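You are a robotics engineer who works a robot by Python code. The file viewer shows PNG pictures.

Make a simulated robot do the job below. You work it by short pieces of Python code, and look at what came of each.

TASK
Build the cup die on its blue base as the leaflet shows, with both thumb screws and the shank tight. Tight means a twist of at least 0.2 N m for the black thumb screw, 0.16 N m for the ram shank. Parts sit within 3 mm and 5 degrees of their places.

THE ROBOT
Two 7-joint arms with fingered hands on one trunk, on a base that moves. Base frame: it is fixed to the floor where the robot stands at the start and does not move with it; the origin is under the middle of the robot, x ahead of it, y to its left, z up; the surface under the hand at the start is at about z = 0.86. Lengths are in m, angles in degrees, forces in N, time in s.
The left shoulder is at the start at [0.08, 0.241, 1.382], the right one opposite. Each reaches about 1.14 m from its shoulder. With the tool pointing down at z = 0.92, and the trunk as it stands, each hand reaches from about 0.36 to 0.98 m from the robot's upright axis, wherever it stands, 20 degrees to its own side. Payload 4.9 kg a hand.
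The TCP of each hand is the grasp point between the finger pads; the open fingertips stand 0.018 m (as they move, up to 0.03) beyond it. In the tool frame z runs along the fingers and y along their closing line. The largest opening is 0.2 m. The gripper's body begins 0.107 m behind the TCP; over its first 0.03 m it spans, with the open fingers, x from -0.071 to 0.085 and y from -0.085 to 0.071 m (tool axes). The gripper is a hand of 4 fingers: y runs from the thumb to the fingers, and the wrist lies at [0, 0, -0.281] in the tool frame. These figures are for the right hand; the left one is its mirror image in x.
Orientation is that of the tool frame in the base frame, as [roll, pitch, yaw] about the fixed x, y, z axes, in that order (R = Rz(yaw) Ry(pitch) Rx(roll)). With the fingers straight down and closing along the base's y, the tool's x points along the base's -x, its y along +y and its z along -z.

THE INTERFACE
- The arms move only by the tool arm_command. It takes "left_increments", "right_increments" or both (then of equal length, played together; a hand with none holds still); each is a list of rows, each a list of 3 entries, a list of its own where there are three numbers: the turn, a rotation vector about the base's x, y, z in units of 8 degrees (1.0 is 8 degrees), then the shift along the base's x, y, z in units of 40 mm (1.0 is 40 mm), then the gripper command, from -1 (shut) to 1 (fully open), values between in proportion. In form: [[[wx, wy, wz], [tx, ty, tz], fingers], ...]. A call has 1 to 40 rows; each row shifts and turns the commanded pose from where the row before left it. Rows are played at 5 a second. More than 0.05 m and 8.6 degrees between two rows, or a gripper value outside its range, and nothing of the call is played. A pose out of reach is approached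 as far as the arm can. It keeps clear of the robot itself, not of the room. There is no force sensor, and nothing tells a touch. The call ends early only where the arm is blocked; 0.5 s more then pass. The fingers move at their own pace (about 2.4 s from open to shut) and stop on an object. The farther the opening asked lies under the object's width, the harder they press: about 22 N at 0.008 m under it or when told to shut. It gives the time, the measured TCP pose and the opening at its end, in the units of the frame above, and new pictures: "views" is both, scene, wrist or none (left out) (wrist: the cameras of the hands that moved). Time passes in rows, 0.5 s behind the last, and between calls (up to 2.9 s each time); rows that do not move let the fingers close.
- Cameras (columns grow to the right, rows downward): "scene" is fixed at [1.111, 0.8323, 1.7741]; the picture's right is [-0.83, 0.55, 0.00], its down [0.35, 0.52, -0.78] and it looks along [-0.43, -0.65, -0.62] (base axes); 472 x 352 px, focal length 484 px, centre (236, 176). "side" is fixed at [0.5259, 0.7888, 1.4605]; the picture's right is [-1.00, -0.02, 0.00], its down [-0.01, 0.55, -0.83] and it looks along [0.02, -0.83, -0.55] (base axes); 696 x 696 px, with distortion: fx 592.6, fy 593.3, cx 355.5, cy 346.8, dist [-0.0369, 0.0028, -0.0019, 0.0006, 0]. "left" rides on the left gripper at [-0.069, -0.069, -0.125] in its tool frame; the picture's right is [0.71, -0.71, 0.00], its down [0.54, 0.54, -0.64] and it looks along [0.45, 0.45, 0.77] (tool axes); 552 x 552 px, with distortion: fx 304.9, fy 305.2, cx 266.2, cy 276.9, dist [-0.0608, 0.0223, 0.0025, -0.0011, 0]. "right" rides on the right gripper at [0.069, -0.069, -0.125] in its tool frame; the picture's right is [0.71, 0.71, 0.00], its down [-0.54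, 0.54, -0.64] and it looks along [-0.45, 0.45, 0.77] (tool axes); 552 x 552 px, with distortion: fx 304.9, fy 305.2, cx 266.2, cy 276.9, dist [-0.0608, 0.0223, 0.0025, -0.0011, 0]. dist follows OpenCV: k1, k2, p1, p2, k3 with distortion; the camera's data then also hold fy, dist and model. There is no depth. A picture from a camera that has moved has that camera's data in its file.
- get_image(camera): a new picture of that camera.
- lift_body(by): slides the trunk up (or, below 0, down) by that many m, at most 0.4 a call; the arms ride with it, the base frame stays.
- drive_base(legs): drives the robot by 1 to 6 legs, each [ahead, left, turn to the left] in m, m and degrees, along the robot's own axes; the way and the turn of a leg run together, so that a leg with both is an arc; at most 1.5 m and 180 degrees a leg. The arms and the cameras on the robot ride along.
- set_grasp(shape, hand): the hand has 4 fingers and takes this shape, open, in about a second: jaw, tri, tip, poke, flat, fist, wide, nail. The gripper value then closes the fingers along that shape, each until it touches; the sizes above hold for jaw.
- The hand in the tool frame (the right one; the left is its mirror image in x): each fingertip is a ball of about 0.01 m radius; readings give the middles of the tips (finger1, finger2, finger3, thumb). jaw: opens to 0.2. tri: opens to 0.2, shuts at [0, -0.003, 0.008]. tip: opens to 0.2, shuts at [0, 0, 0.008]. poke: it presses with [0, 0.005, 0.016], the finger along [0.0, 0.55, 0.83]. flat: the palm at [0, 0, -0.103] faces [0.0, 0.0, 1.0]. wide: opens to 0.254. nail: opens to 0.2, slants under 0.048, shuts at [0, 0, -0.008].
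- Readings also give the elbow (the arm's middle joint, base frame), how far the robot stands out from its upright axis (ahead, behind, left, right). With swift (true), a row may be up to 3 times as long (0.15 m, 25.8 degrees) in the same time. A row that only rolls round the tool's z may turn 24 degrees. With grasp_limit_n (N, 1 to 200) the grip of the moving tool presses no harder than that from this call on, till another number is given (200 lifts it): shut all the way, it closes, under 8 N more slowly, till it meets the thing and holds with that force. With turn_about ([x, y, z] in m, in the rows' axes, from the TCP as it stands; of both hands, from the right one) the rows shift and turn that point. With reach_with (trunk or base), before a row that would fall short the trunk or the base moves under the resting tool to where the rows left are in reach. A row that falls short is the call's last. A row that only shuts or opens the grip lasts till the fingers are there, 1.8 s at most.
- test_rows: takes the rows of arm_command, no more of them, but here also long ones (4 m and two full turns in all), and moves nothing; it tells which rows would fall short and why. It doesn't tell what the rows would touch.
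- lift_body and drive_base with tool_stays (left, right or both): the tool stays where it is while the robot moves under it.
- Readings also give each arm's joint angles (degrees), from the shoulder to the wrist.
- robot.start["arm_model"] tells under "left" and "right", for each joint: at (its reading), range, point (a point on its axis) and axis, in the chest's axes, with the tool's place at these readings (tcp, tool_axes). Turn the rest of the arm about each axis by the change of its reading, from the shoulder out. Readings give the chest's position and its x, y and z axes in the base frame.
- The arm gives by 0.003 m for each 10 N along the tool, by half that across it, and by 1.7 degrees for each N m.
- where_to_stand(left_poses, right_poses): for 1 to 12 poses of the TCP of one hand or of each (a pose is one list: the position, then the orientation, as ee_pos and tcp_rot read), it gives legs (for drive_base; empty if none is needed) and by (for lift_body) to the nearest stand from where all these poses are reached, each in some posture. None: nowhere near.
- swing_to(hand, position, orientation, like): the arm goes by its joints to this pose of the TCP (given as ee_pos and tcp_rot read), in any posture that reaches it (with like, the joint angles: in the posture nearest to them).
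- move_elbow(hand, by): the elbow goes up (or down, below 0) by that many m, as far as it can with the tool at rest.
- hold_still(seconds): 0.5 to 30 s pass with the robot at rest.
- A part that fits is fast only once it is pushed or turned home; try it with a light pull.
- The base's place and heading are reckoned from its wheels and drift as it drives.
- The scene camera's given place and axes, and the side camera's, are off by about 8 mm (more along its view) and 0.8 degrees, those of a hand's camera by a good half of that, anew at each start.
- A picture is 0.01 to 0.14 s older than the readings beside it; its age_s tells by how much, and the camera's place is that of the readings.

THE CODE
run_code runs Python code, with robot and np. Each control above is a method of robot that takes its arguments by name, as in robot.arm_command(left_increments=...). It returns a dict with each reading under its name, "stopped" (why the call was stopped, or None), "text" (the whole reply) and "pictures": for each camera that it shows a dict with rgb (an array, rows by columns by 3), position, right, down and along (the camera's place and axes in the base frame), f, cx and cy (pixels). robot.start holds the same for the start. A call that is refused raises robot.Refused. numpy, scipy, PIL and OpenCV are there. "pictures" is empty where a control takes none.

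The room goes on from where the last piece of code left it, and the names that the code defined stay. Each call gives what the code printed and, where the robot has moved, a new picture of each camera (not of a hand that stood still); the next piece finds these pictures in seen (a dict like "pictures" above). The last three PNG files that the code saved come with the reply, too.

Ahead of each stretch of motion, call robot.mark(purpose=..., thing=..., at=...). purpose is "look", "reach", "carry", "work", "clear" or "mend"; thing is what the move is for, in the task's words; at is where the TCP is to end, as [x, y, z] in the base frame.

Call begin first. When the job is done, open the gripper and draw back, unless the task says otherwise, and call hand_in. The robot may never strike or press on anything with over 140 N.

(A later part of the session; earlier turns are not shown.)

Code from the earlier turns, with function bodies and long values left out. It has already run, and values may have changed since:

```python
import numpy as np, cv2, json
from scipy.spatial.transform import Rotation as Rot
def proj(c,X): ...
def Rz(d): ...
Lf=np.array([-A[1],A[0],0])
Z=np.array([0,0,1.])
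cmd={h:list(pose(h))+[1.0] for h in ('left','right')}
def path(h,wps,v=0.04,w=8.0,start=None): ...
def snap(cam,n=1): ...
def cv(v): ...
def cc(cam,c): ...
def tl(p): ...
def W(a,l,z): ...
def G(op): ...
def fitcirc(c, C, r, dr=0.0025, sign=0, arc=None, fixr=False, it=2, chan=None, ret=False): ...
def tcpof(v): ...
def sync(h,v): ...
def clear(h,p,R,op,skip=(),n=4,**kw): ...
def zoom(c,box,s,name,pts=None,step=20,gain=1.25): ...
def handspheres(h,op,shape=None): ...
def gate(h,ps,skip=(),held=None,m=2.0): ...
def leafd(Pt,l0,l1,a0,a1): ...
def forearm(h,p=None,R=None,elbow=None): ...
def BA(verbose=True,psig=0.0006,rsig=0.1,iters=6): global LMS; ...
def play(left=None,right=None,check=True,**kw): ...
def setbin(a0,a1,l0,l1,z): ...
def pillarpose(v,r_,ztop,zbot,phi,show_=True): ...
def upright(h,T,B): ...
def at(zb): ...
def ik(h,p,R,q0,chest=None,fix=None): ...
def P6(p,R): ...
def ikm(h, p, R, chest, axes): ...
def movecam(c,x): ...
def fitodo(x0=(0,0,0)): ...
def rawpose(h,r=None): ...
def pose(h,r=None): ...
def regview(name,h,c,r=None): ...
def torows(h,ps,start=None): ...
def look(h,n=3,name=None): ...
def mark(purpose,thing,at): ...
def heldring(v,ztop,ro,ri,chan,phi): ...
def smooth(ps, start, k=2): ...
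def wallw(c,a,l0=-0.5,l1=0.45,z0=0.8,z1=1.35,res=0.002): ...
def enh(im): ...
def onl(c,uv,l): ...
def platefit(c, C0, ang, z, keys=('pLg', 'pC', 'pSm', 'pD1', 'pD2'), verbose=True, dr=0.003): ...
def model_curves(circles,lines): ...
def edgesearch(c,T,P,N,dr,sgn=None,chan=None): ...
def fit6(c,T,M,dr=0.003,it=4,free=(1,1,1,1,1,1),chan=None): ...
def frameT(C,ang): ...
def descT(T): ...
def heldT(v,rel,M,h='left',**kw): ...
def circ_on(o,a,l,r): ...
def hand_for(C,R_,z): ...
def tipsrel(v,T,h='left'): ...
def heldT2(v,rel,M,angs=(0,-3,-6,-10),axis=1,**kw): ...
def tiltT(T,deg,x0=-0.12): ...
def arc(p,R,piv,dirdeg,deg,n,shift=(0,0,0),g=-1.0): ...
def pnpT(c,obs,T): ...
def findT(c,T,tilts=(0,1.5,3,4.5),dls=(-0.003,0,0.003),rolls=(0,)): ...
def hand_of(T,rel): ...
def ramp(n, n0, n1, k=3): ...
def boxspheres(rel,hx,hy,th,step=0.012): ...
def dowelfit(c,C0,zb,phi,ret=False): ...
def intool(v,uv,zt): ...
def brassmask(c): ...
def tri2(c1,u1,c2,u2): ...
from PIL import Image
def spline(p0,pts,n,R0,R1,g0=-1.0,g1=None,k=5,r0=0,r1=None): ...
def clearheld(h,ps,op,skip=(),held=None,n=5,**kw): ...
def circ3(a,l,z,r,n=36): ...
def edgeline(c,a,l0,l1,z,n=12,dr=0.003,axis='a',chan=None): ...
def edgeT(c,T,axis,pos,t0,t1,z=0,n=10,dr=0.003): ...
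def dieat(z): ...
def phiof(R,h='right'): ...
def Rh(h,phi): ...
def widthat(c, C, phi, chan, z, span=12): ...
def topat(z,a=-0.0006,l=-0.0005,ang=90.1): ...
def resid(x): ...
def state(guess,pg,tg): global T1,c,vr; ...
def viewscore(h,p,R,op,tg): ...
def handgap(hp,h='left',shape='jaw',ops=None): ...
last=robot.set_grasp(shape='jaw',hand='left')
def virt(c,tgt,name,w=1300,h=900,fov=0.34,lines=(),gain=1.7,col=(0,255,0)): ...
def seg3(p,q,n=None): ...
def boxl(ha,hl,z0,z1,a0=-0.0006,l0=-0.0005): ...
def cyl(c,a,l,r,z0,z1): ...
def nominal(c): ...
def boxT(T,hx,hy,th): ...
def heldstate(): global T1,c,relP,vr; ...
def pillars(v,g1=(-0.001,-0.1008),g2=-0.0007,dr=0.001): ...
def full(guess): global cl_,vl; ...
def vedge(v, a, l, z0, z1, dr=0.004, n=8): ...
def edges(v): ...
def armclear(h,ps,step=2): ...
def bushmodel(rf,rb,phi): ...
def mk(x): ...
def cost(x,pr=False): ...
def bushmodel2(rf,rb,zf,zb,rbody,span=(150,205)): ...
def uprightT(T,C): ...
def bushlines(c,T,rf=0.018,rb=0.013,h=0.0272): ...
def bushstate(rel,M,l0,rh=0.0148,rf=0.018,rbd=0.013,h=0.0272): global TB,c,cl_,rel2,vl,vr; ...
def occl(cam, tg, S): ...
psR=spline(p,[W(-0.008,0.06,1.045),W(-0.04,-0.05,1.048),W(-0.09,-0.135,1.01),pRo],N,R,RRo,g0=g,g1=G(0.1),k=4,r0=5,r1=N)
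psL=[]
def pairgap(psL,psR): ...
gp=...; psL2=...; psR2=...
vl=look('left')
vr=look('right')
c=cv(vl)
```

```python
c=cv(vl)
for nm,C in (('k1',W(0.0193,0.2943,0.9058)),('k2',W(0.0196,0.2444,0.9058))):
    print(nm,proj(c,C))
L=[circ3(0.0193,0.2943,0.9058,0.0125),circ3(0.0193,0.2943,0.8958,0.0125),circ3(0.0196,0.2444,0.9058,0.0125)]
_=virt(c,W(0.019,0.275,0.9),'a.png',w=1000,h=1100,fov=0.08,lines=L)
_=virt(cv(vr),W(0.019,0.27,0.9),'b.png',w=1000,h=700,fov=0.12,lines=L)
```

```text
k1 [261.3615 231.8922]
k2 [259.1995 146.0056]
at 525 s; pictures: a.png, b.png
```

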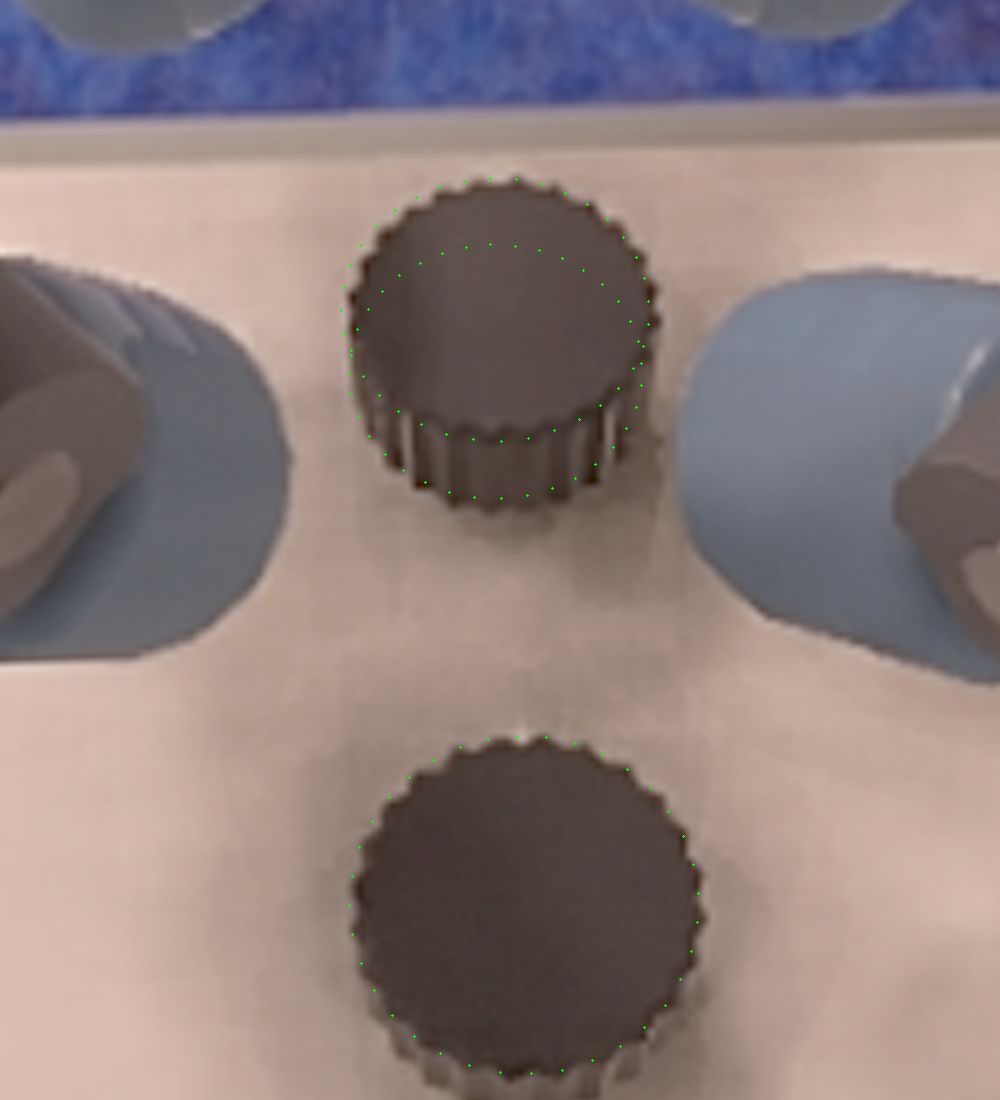

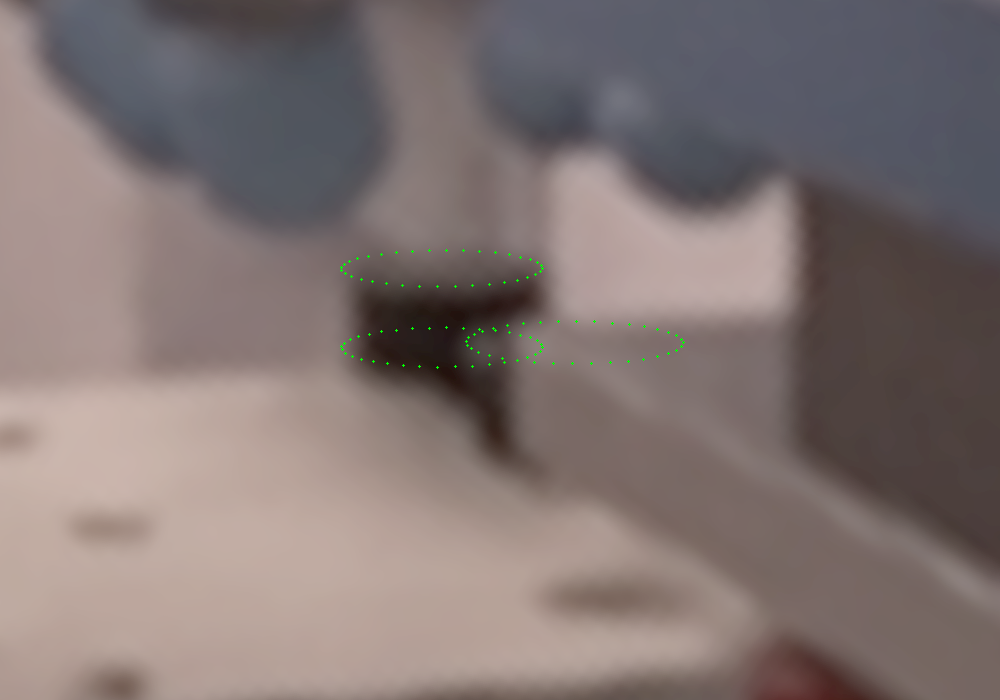

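```python
Ck,rk,e=fitcirc(c,W(0.0196,0.2943,0.9058),0.0122,dr=0.001,arc=(-10,190)); print(tl(Ck),rk,e)
Ck2,rk,e=fitcirc(c,W(0.0196,0.2444,0.9058),0.0122,dr=0.001,arc=(-10,190)); print(tl(Ck2),rk,e)
sync('left',vl); p,R,g=cmd['left']
tg=W(0.0197,0.2942,0.9098)
ps=path('left',[dict(p=tg,R=Rh('left',90),g=G(0.038),n=3)])
gate('left',ps,skip=('tray',),m=2)
play(left=ps,quiet=True)
vl=look('left'); c=cv(vl); print(tl(tcpof(vl)[0]),last['left_fingertips'])
L=[circ3(0.0197,0.2942,0.9058,0.0125),circ3(0.0197,0.2942,0.894,0.0125)]
_=virt(c,W(0.019,0.294,0.9),'a.png',w=1000,h=1000,fov=0.07,lines=L)
```

```text
[0.02   0.2938 0.9058] 0.012654594907909383 0.00014970446262825107
[0.0198 0.2441 0.9058] 0.012571425732358903 0.00017050825225587435
clear [(5.6, 'k1'), (12.0, 'k2'), (30.8, 'table'), (31.7, 'shank'), (72.1, 'topp')]
L211 err mm [0.3 1.1 1.5] rot [ 0.2   0.05 -0.02]
[0.02   0.2953 0.9113] [[-0.0269, 0.0003, 0.0066], [0.0004, 0.0281, 0.0082], [0.0279, -0.0003, 0.0079], [-0.0001, -0.0285, 0.0071]]
at 527 s; pictures: scene, left, side, a.png
```

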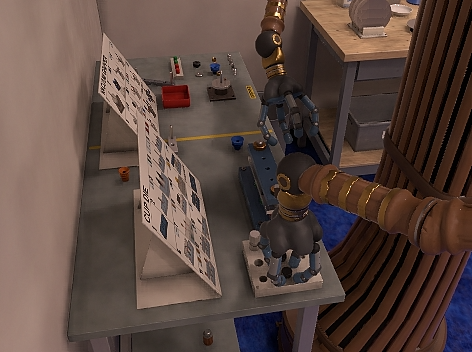

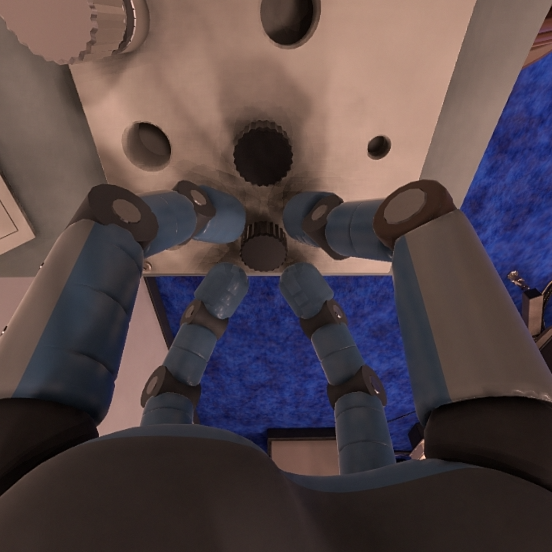

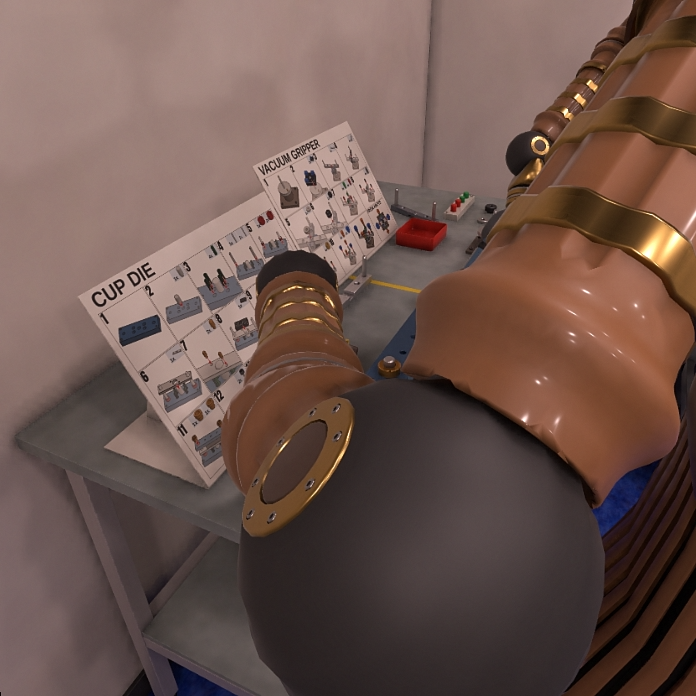

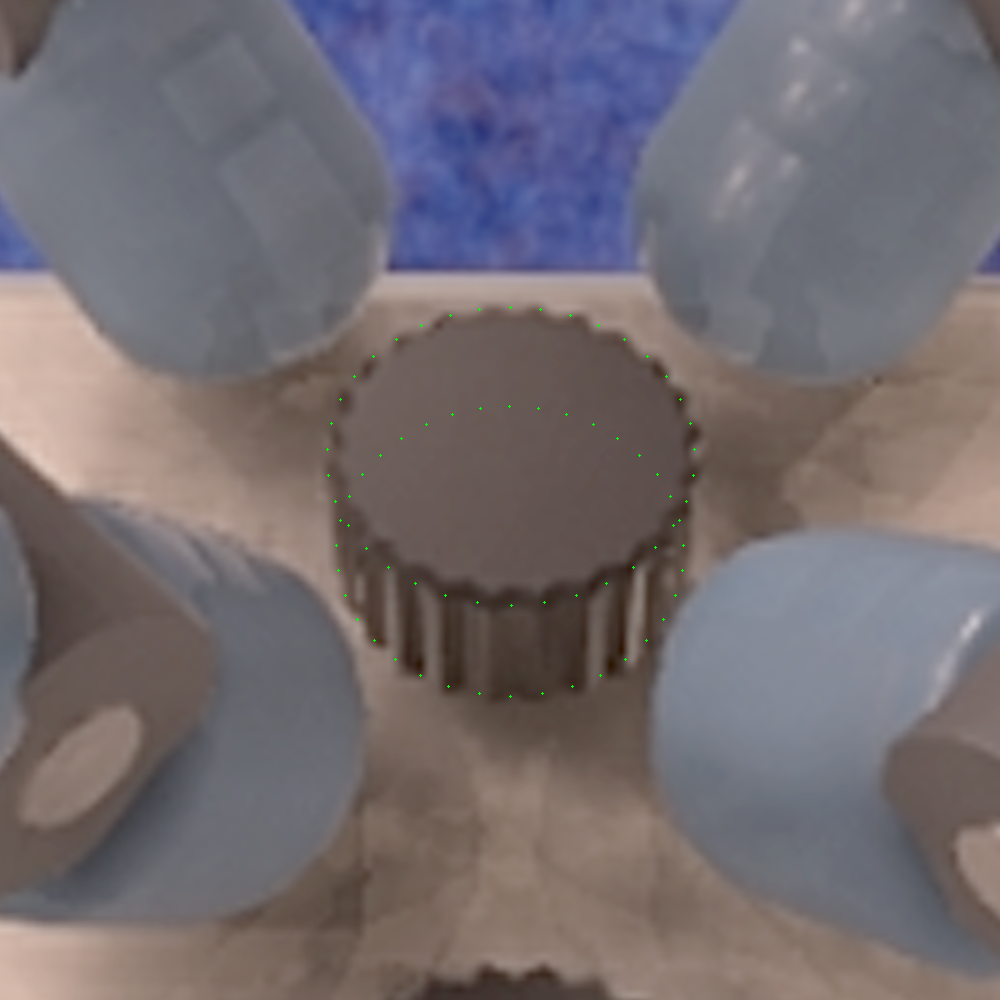

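```python
p,R,g=cmd['left']
p1=p+Lf*-0.0012+Z*-0.0014
ps=[(p1,R,g),(p1,R,-1.0),(p1,R,-1.0)]
play(left=ps,quiet=True,grasp_limit_n=12)
vl=look('left'); c=cv(vl); print(tl(tcpof(vl)[0]),last['left_fingertips'],last['left_opening'])
_=virt(c,W(0.019,0.294,0.9),'a.png',w=1000,h=1000,fov=0.07,lines=L)
```

```text
L212 err mm [-0.   0.8  1.4] rot [0.17 0.06 0.03]
[0.0197 0.2938 0.9098] [[-0.0191, 0.0003, 0.0085], [-0.0002, 0.0188, 0.0081], [0.0189, -0.0005, 0.0086], [-0.0004, -0.0204, 0.0084]] 0.0213
at 529 s; pictures: scene, left, side, a.png
```

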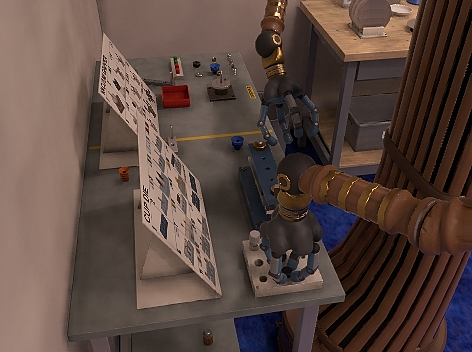

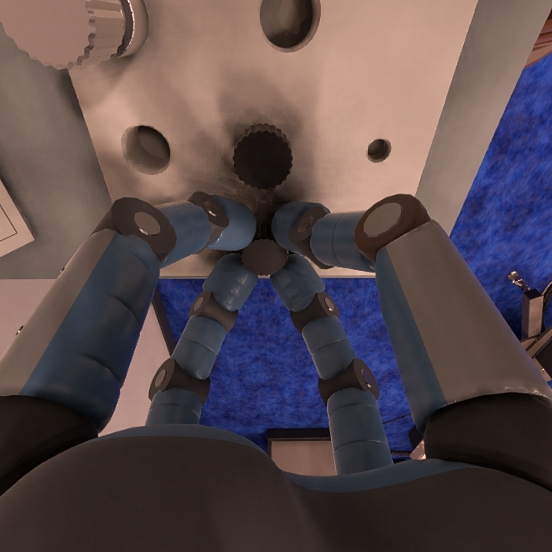

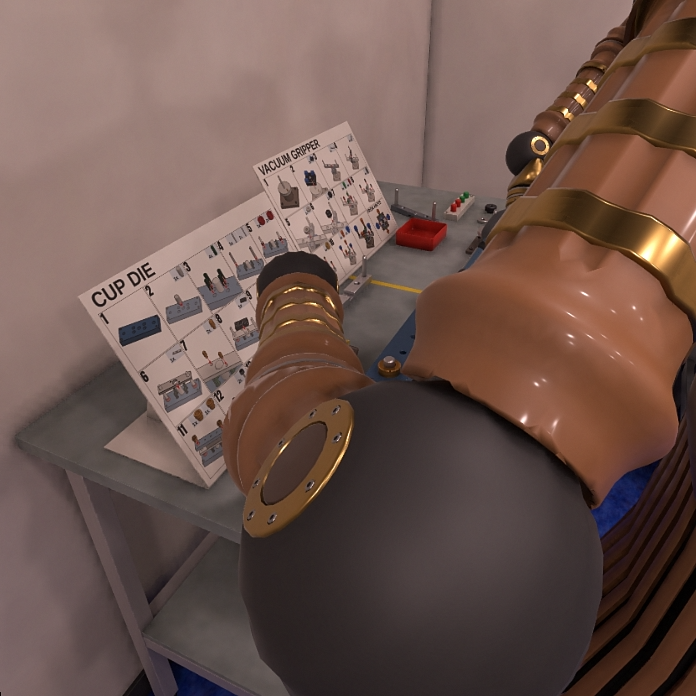

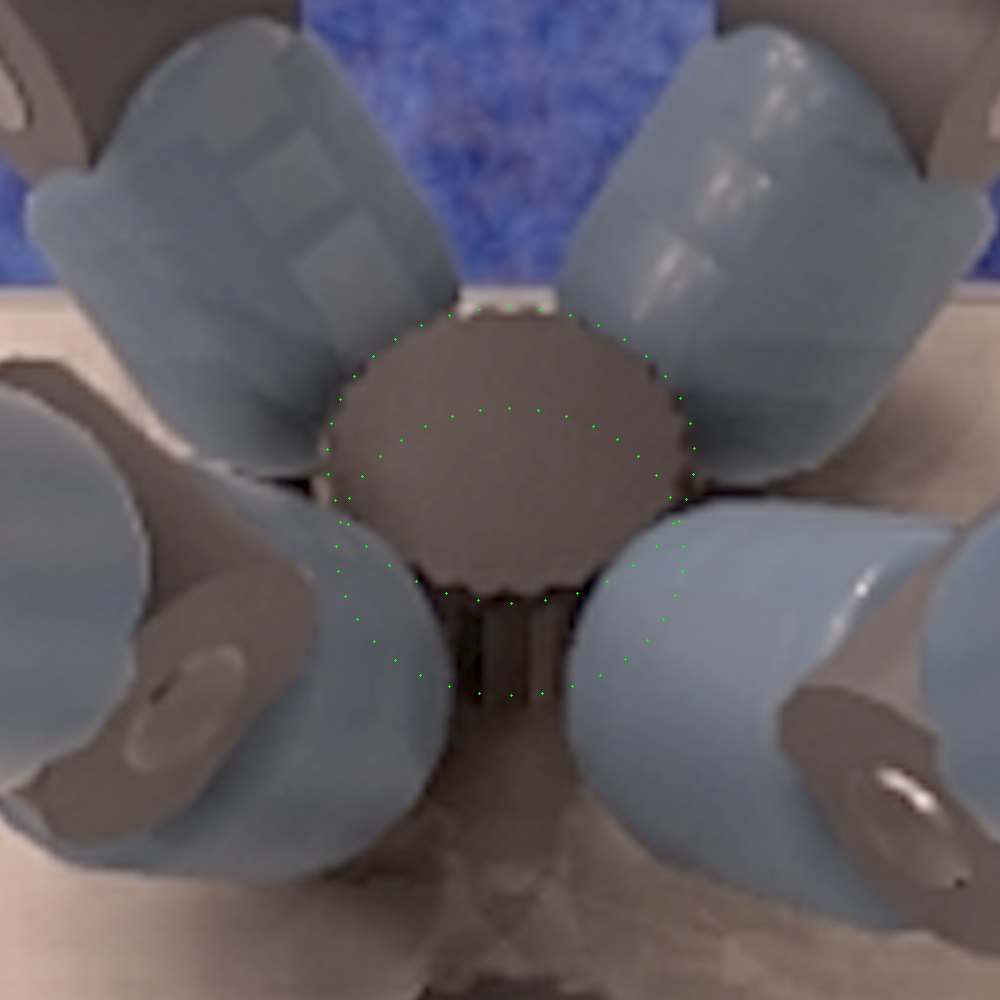

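```python
HL=W(-0.002,0.0455,0.9785); HR=W(-0.0005,-0.047,0.9785); HC=W(-0.001,-0.001,0.9785)
heldK=np.array([[0,0,0.01,0.0125]]+[[0,0,z,0.0045] for z in np.arange(0.018,0.047,0.004)])
p,R,g=cmd['left']; pm=tcpof(vl)[0]; offL=p-pm
up=[(p+Z*d,R,-1.0) for d in (0.004,0.012,0.024,0.04)]
R1=Rh('left',112); pend=HL+Z*0.06
rest=spline(up[-1][0],[p+Z*0.075+Lf*-0.012,W(0.006,0.21,1.04),W(0.0,0.13,1.066),W(-0.002,0.065,1.06),pend],16,R,R1,k=3)
rest=[x for x in rest]
ps=up+rest
print(clearheld('left',ps[3:],0.021,skip=('k1',),held=heldK)); print(handgap(ps,h='left'))
print(robot.test_rows(left_increments=torows('left',ps))['text'])
print([round(float(np.linalg.norm(b[0]-a[0]))*1000) for a,b in zip(ps,ps[1:])])
```

```text
[(-12.1, 'tray'), (9.2, 'topp'), (17.4, 'table'), (18.5, 'k2'), (19.5, 'pL')]
117.9
every row is in reach
left fingertips at the last pose, as now bent (base frame): [[0.479, 0.056, 1.031], [0.48, 0.084, 1.031], [0.453, 0.085, 1.031], [0.451, 0.057, 1.031]]
[8, 12, 16, 6, 12, 18, 24, 24, 24, 24, 24, 24, 24, 24, 24, 24, 18, 12, 6]
at 529 s; pictures: scene, side
```

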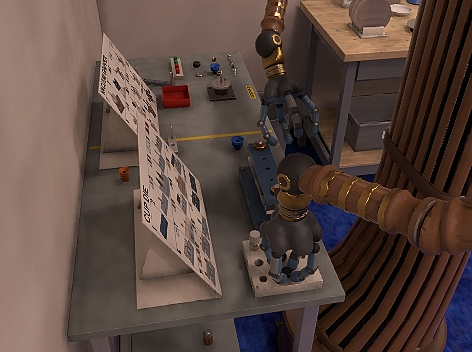

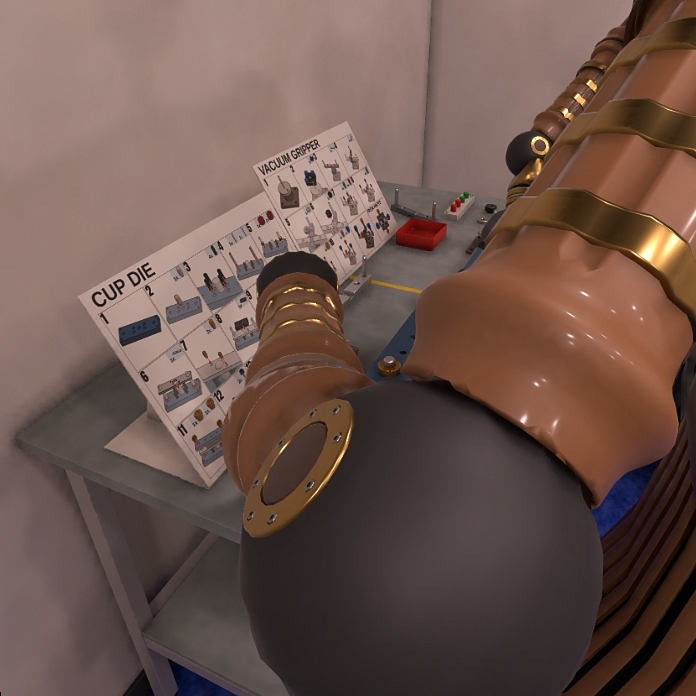

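```python
def flow(p0,lift,pts,R0,R1,vmax=0.026,v0=0.004,acc=0.005,t1=None,g=-1.0,g1=None,rs=0.15,re=0.95):
    from scipy.interpolate import CubicSpline
    P=np.array([p0+Z*lift]+list(pts)); s=np.r_[0,np.cumsum(np.linalg.norm(np.diff(P,axis=0),axis=1))]
    bc=((1,Z) if lift>0 else (2,np.zeros(3)),(1,t1) if t1 is not None else (2,np.zeros(3)))
    Q=CubicSpline(s,P,bc_type=bc)(np.linspace(0,s[-1],500)); Q=np.vstack([[p0],Q]) if lift>0 else Q
    L=np.r_[0,np.cumsum(np.linalg.norm(np.diff(Q,axis=0),axis=1))]
    for n in range(2,80):
        v=np.minimum(np.minimum(v0+acc*np.arange(n),0.005+acc*1.3*np.arange(n)[::-1]),vmax)
        if v.sum()>=L[-1]: break
    t=np.cumsum(v)/v.sum(); rv=Rot.from_matrix(R1@R0.T).as_rotvec(); rs=max(rs,lift/L[-1]); out=[]; g1=g if g1 is None else g1
    for x in t:
        w=np.clip((x-rs)/(re-rs),0,1); w=0.5*w+0.5*(w*w*(3-2*w))
        out.append((np.array([np.interp(x*L[-1],L,Q[:,j]) for j in range(3)]),Rot.from_rotvec(rv*w).as_matrix()@R0,g+(g1-g)*w))
    return out
ps=flow(p,0.04,[W(0.012,0.265,1.0)+offL,W(0.004,0.19,1.048),W(0.0,0.115,1.066),pend],R,R1)
print(len(ps),clearheld('left',ps[5:],0.021,skip=('k1','tray'),held=heldK))
print([np.round(tl(x[0]),3).tolist() for x in ps])
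mark('carry','black thumb screw',HL+Z*0.028)
play(left=ps)
vl=look('left'); vr=look('right'); c=cv(vl); print(tl(tcpof(vl)[0]),last['left_fingertips'],last['left_opening'])
zoom(c,(215,150,315,300),7,'a.png',gain=2.0)
_=virt(cv(vr),W(-0.002,0.0455,1.005),'b.png',w=900,h=900,fov=0.1)
sd=cc('side',snap('side',6)); _=virt(sd,W(-0.002,0.0455,1.0),'c.png',w=700,h=700,fov=0.12)
```

```text
18 [(9.2, 'topp'), (10.9, 'pL'), (16.4, 'B2s'), (20.6, 'k2'), (29.3, 'die')]
[[0.02, 0.293, 0.912], [0.02, 0.293, 0.921], [0.02, 0.293, 0.934], [0.02, 0.293, 0.952], [0.017, 0.286, 0.973], [0.013, 0.271, 0.992], [0.01, 0.253, 1.009], [0.007, 0.233, 1.024], [0.005, 0.213, 1.037], [0.004, 0.191, 1.048], [0.003, 0.168, 1.057], [0.001, 0.144, 1.064], [0.0, 0.12, 1.066], [-0.001, 0.096, 1.062], [-0.001, 0.074, 1.054], [-0.002, 0.059, 1.046], [-0.002, 0.05, 1.041], [-0.002, 0.046, 1.038]]
t 532.6 stopped None
left pos [0.4651 0.0684 1.039 ] err mm [ 1.2 -1.2  0.5] rot err [ 0.2  0.4 -0. ] open 0.0001 q [40.9, 50.3, -106.0, 130.3, 50.1, -104.7, 154.1]
L213 err mm [ 1.2 -1.2  0.6] rot [0.27 0.33 0.03]
R214 err mm [ 0.2 -1.4 -1.6] rot [-0.01  0.18  0.1 ]
[-0.0008  0.0443  1.0391] [[-0.0103, -0.0004, 0.0097], [-0.0005, 0.0097, 0.0099], [0.0106, 0.0006, 0.0094], [0.0, -0.0088, 0.0081]] 0.0001
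at 533 s; pictures: scene, left, side, a.png, b.png, c.png
```

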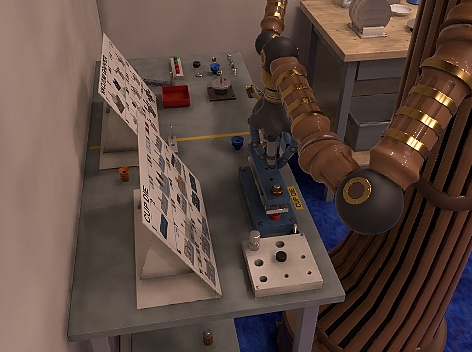

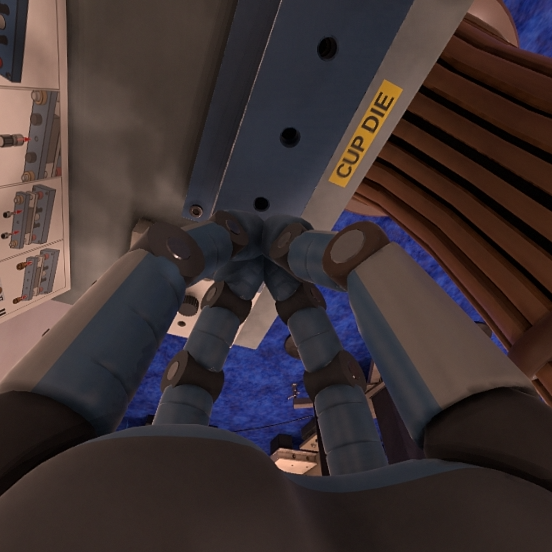

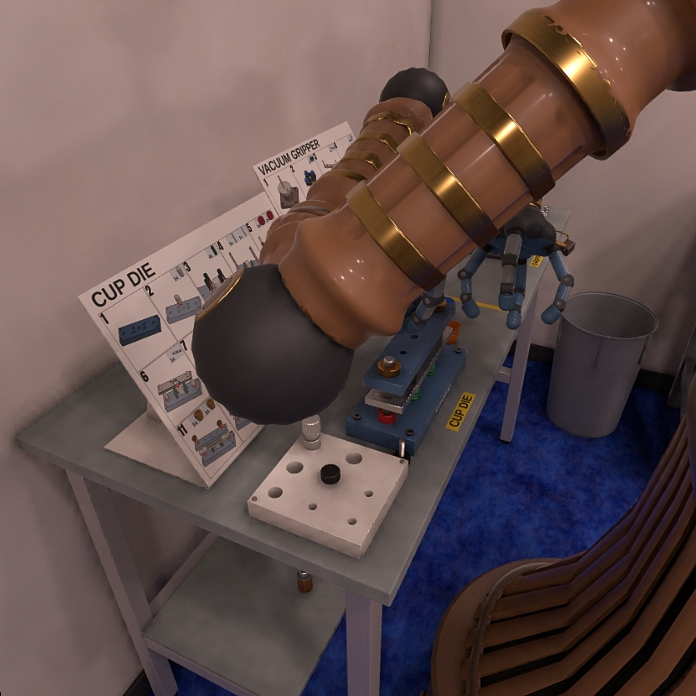

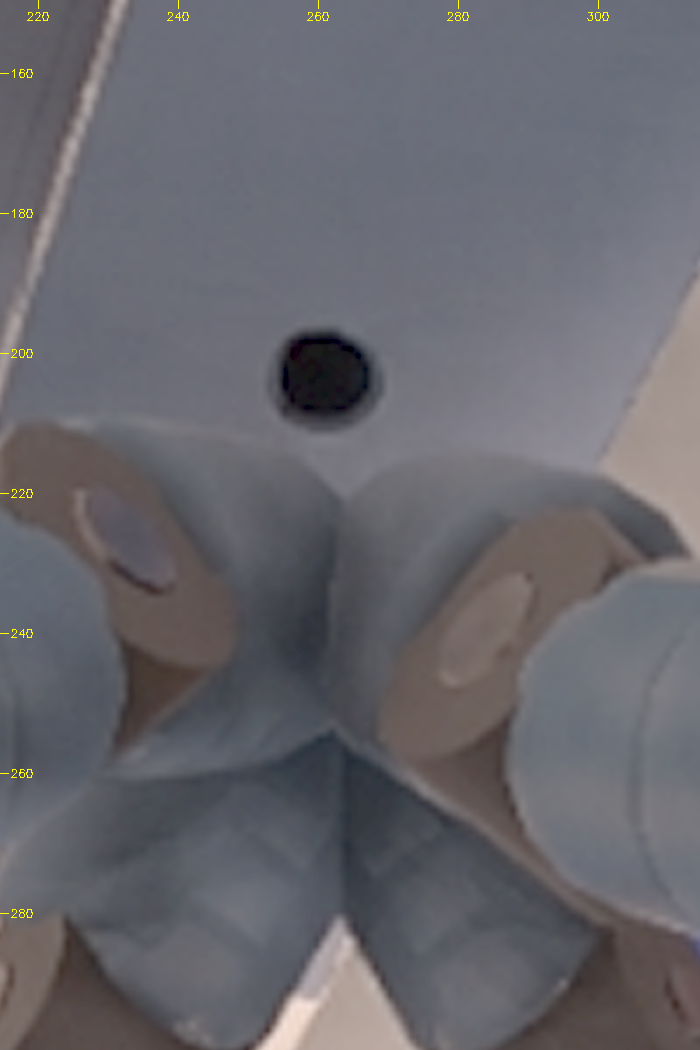

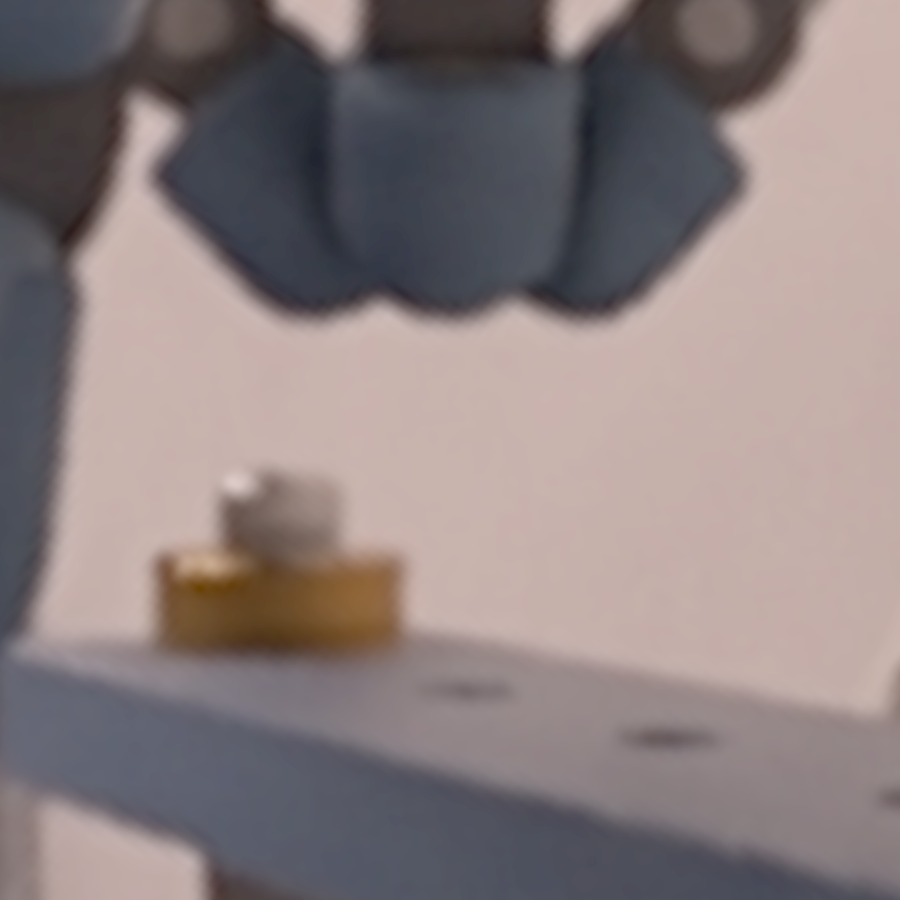

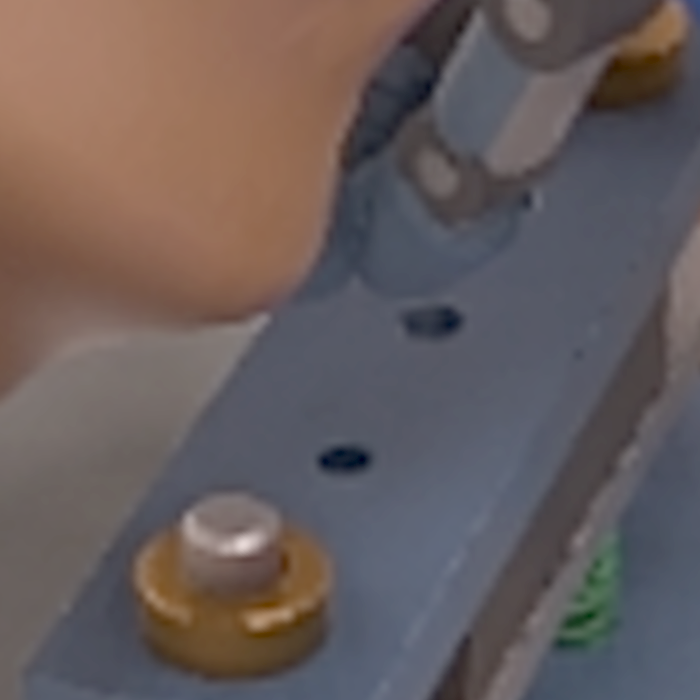

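```python
sd=cc('side',snap('side',10)); zoom(sd,(350,405,440,495),10,'a.png',gain=1.8)
sc=cc('scene',snap('scene',10)); zoom(sc,(270,205,325,255),16,'b.png',gain=1.8)
_=virt(cv(vr),W(-0.05,0.13,0.9),'c.png',w=1000,h=800,fov=0.2)
```

```text
at 533 s; pictures: a.png, b.png, c.png
```

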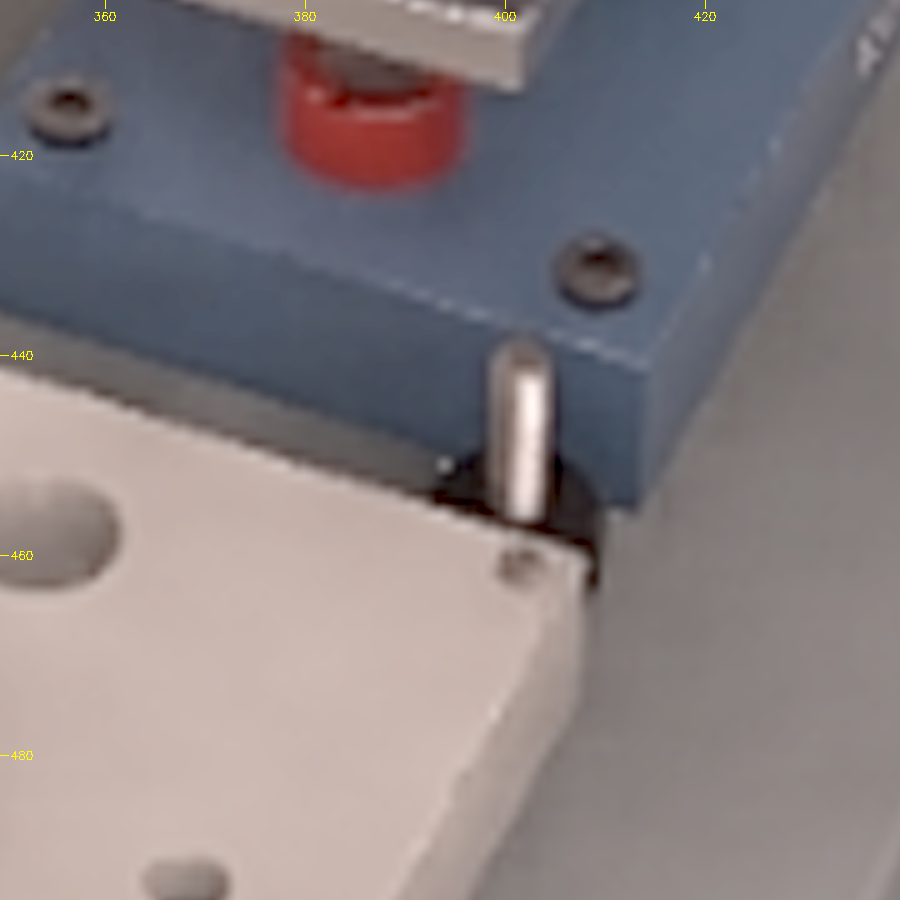

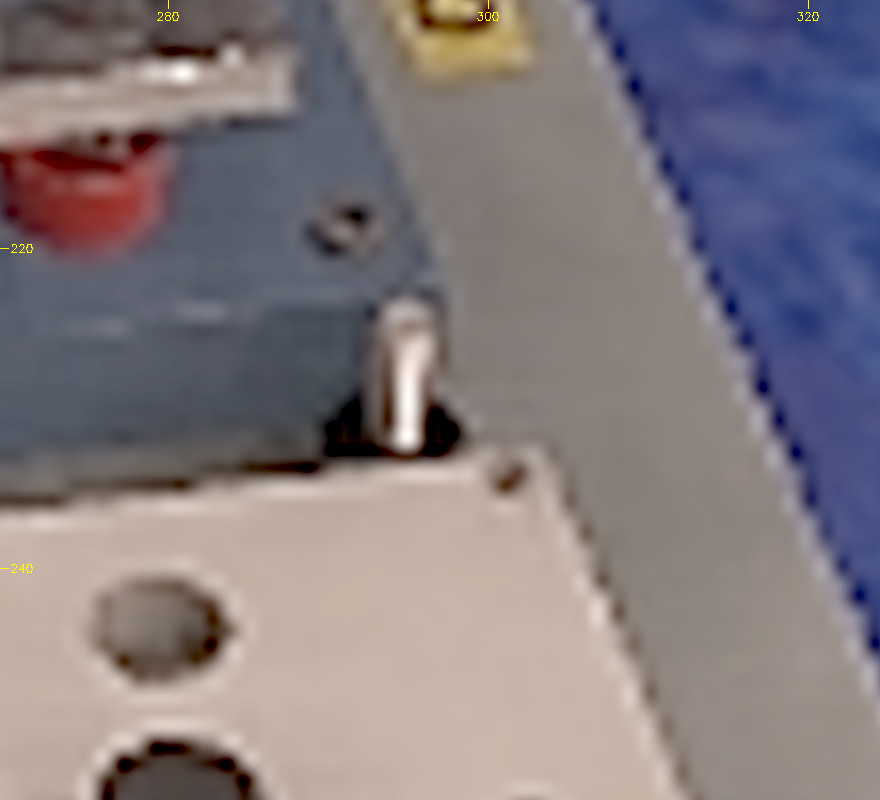

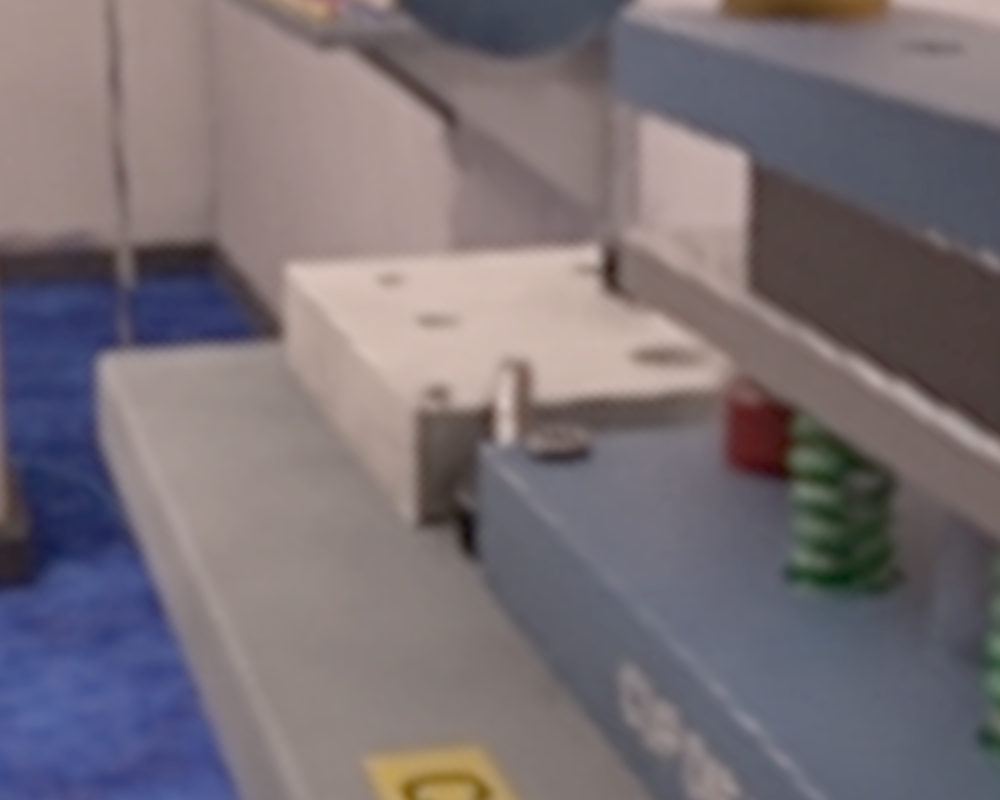

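```python
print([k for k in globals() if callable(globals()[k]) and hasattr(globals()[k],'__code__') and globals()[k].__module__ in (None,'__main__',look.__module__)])
cr=cv(vr)
im,pr=virt(cr,W(-0.047,0.145,0.885),'a.png',w=900,h=900,fov=0.075)
im,pr=virt(sd,W(-0.047,0.145,0.885),'b.png',w=900,h=900,fov=0.075)
```

```text
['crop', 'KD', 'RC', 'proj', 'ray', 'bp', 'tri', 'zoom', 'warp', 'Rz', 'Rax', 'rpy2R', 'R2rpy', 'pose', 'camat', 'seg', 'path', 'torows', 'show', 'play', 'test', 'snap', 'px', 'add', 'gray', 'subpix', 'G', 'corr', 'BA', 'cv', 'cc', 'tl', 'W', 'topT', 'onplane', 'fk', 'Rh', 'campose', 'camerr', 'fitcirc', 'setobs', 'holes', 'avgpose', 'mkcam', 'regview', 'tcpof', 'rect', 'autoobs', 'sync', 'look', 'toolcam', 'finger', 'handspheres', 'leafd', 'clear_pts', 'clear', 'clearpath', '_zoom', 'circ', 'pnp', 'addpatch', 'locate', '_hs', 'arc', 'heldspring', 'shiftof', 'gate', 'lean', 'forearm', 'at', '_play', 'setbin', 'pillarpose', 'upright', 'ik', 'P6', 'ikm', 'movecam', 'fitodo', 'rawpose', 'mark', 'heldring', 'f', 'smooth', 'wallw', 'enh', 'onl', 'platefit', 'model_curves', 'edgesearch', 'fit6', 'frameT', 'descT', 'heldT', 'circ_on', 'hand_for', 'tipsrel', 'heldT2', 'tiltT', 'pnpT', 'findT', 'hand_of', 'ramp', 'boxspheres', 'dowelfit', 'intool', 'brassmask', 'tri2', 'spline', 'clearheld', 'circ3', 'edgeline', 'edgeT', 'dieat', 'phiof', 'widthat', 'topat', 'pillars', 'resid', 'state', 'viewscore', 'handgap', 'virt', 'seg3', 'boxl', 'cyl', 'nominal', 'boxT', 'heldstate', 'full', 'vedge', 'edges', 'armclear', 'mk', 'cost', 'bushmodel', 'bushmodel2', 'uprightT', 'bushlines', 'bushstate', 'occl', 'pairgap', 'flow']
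at 533 s; pictures: a.png, b.png
```

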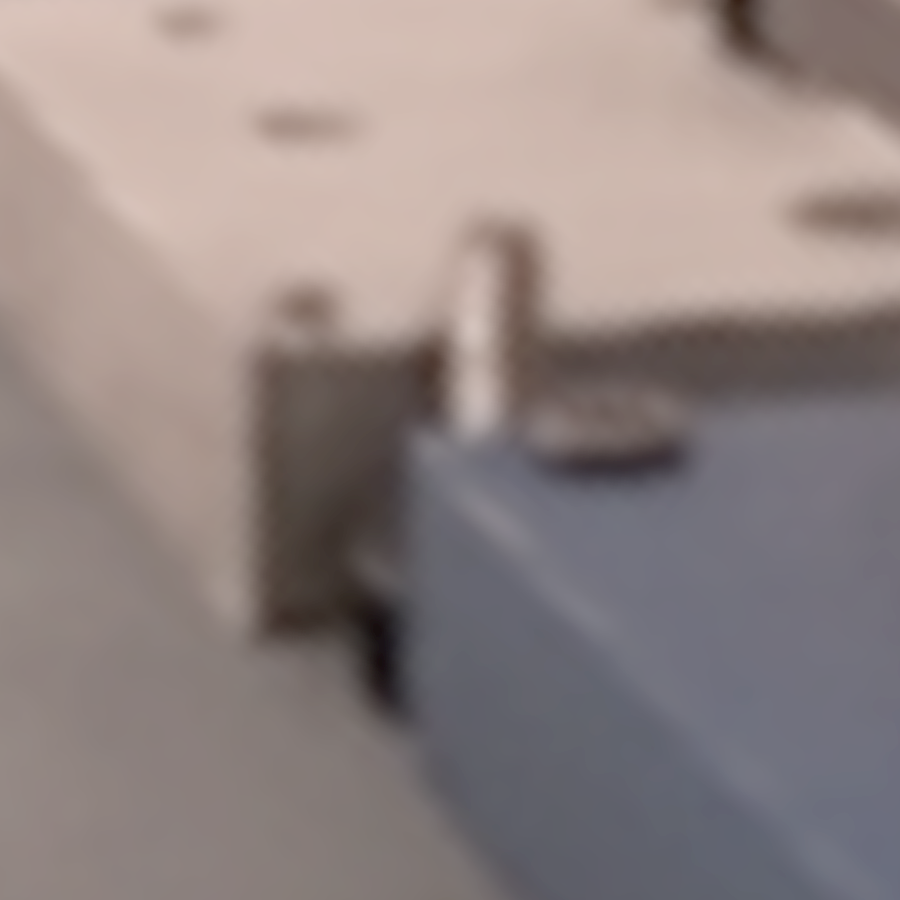

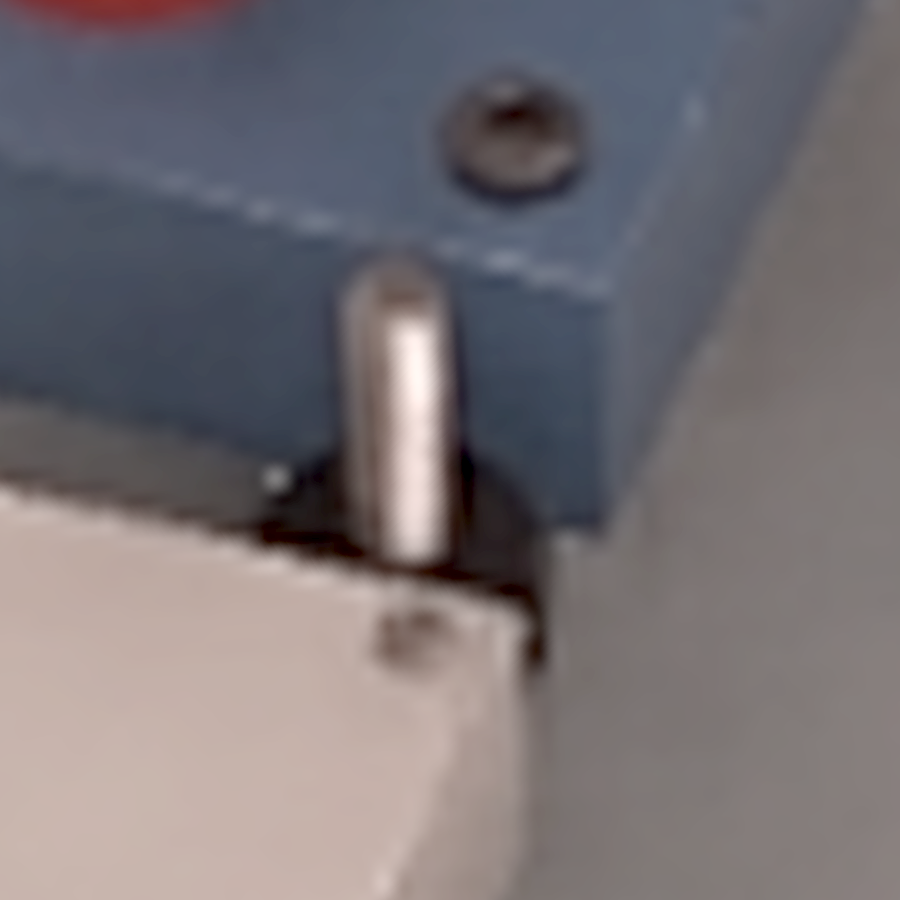

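```python
def vray(c,tgt,u,w,h,fov):
    d=tgt-c['position']; d/=np.linalg.norm(d); r=np.cross(d,Z); r/=np.linalg.norm(r); dn_=np.cross(d,r); s=fov/w
    P=tgt+r*s*(u[0]-w/2)+dn_*s*(u[1]-h/2); e=P-c['position']; return c['position'],e/np.linalg.norm(e)
def meet(rays):
    M=np.zeros((3,3)); b=np.zeros(3)
    for o,d in rays: Q=np.eye(3)-np.outer(d,d); M+=Q; b+=Q@o
    X=np.linalg.solve(M,b); return X,[round(float(np.linalg.norm(np.cross(X-o,d)))*1000,2) for o,d in rays]
tg=W(-0.047,0.145,0.885)
X,e=meet([vray(cr,tg,(503,228),900,900,0.075),vray(sd,tg,(397,285),900,900,0.075)]); print('tip',tl(X),e)
X2,e=meet([vray(cr,tg,(606,412),900,900,0.075),vray(sd,tg,(514,125),900,900,0.075)]); print('base screw',tl(X2),e)
X2,e=meet([vray(cr,tg,(257,352),900,900,0.075),vray(sd,tg,(528,615),900,900,0.075)]); print('tray corner',tl(X2),e)
X2,e=meet([vray(cr,tg,(412,430),900,900,0.075),vray(sd,tg,(608,292),900,900,0.075)]); print('base corner',tl(X2),e)
a0,l0,z0=tl(X)
def screwlines(c,a,l,zk,zt,up=False): 
    return [circ3(a,l,zk,0.0125),circ3(a,l,zk+0.012,0.0125),circ3(a,l,zt,0.003,12)]+cyl(c,a,l,0.004,zk+0.012,zt)
ims=[virt(c_,tg,None,w=600,h=700,fov=0.06,lines=screwlines(c_,a0,l0,0.8613,z0))[0] for c_ in (cr,sd,sc)]
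Image.fromarray(np.hstack(ims)).save('a.png')
```

```text
tip [-0.0425  0.146   0.9034] [0.33, 0.33]
base screw [-0.0424  0.116   0.8958] [0.26, 0.26]
tray corner [-0.0597  0.1647  0.8887] [0.99, 0.99]
base corner [-0.055   0.1288  0.8916] [0.48, 0.48]
at 533 s; pictures: a.png
```

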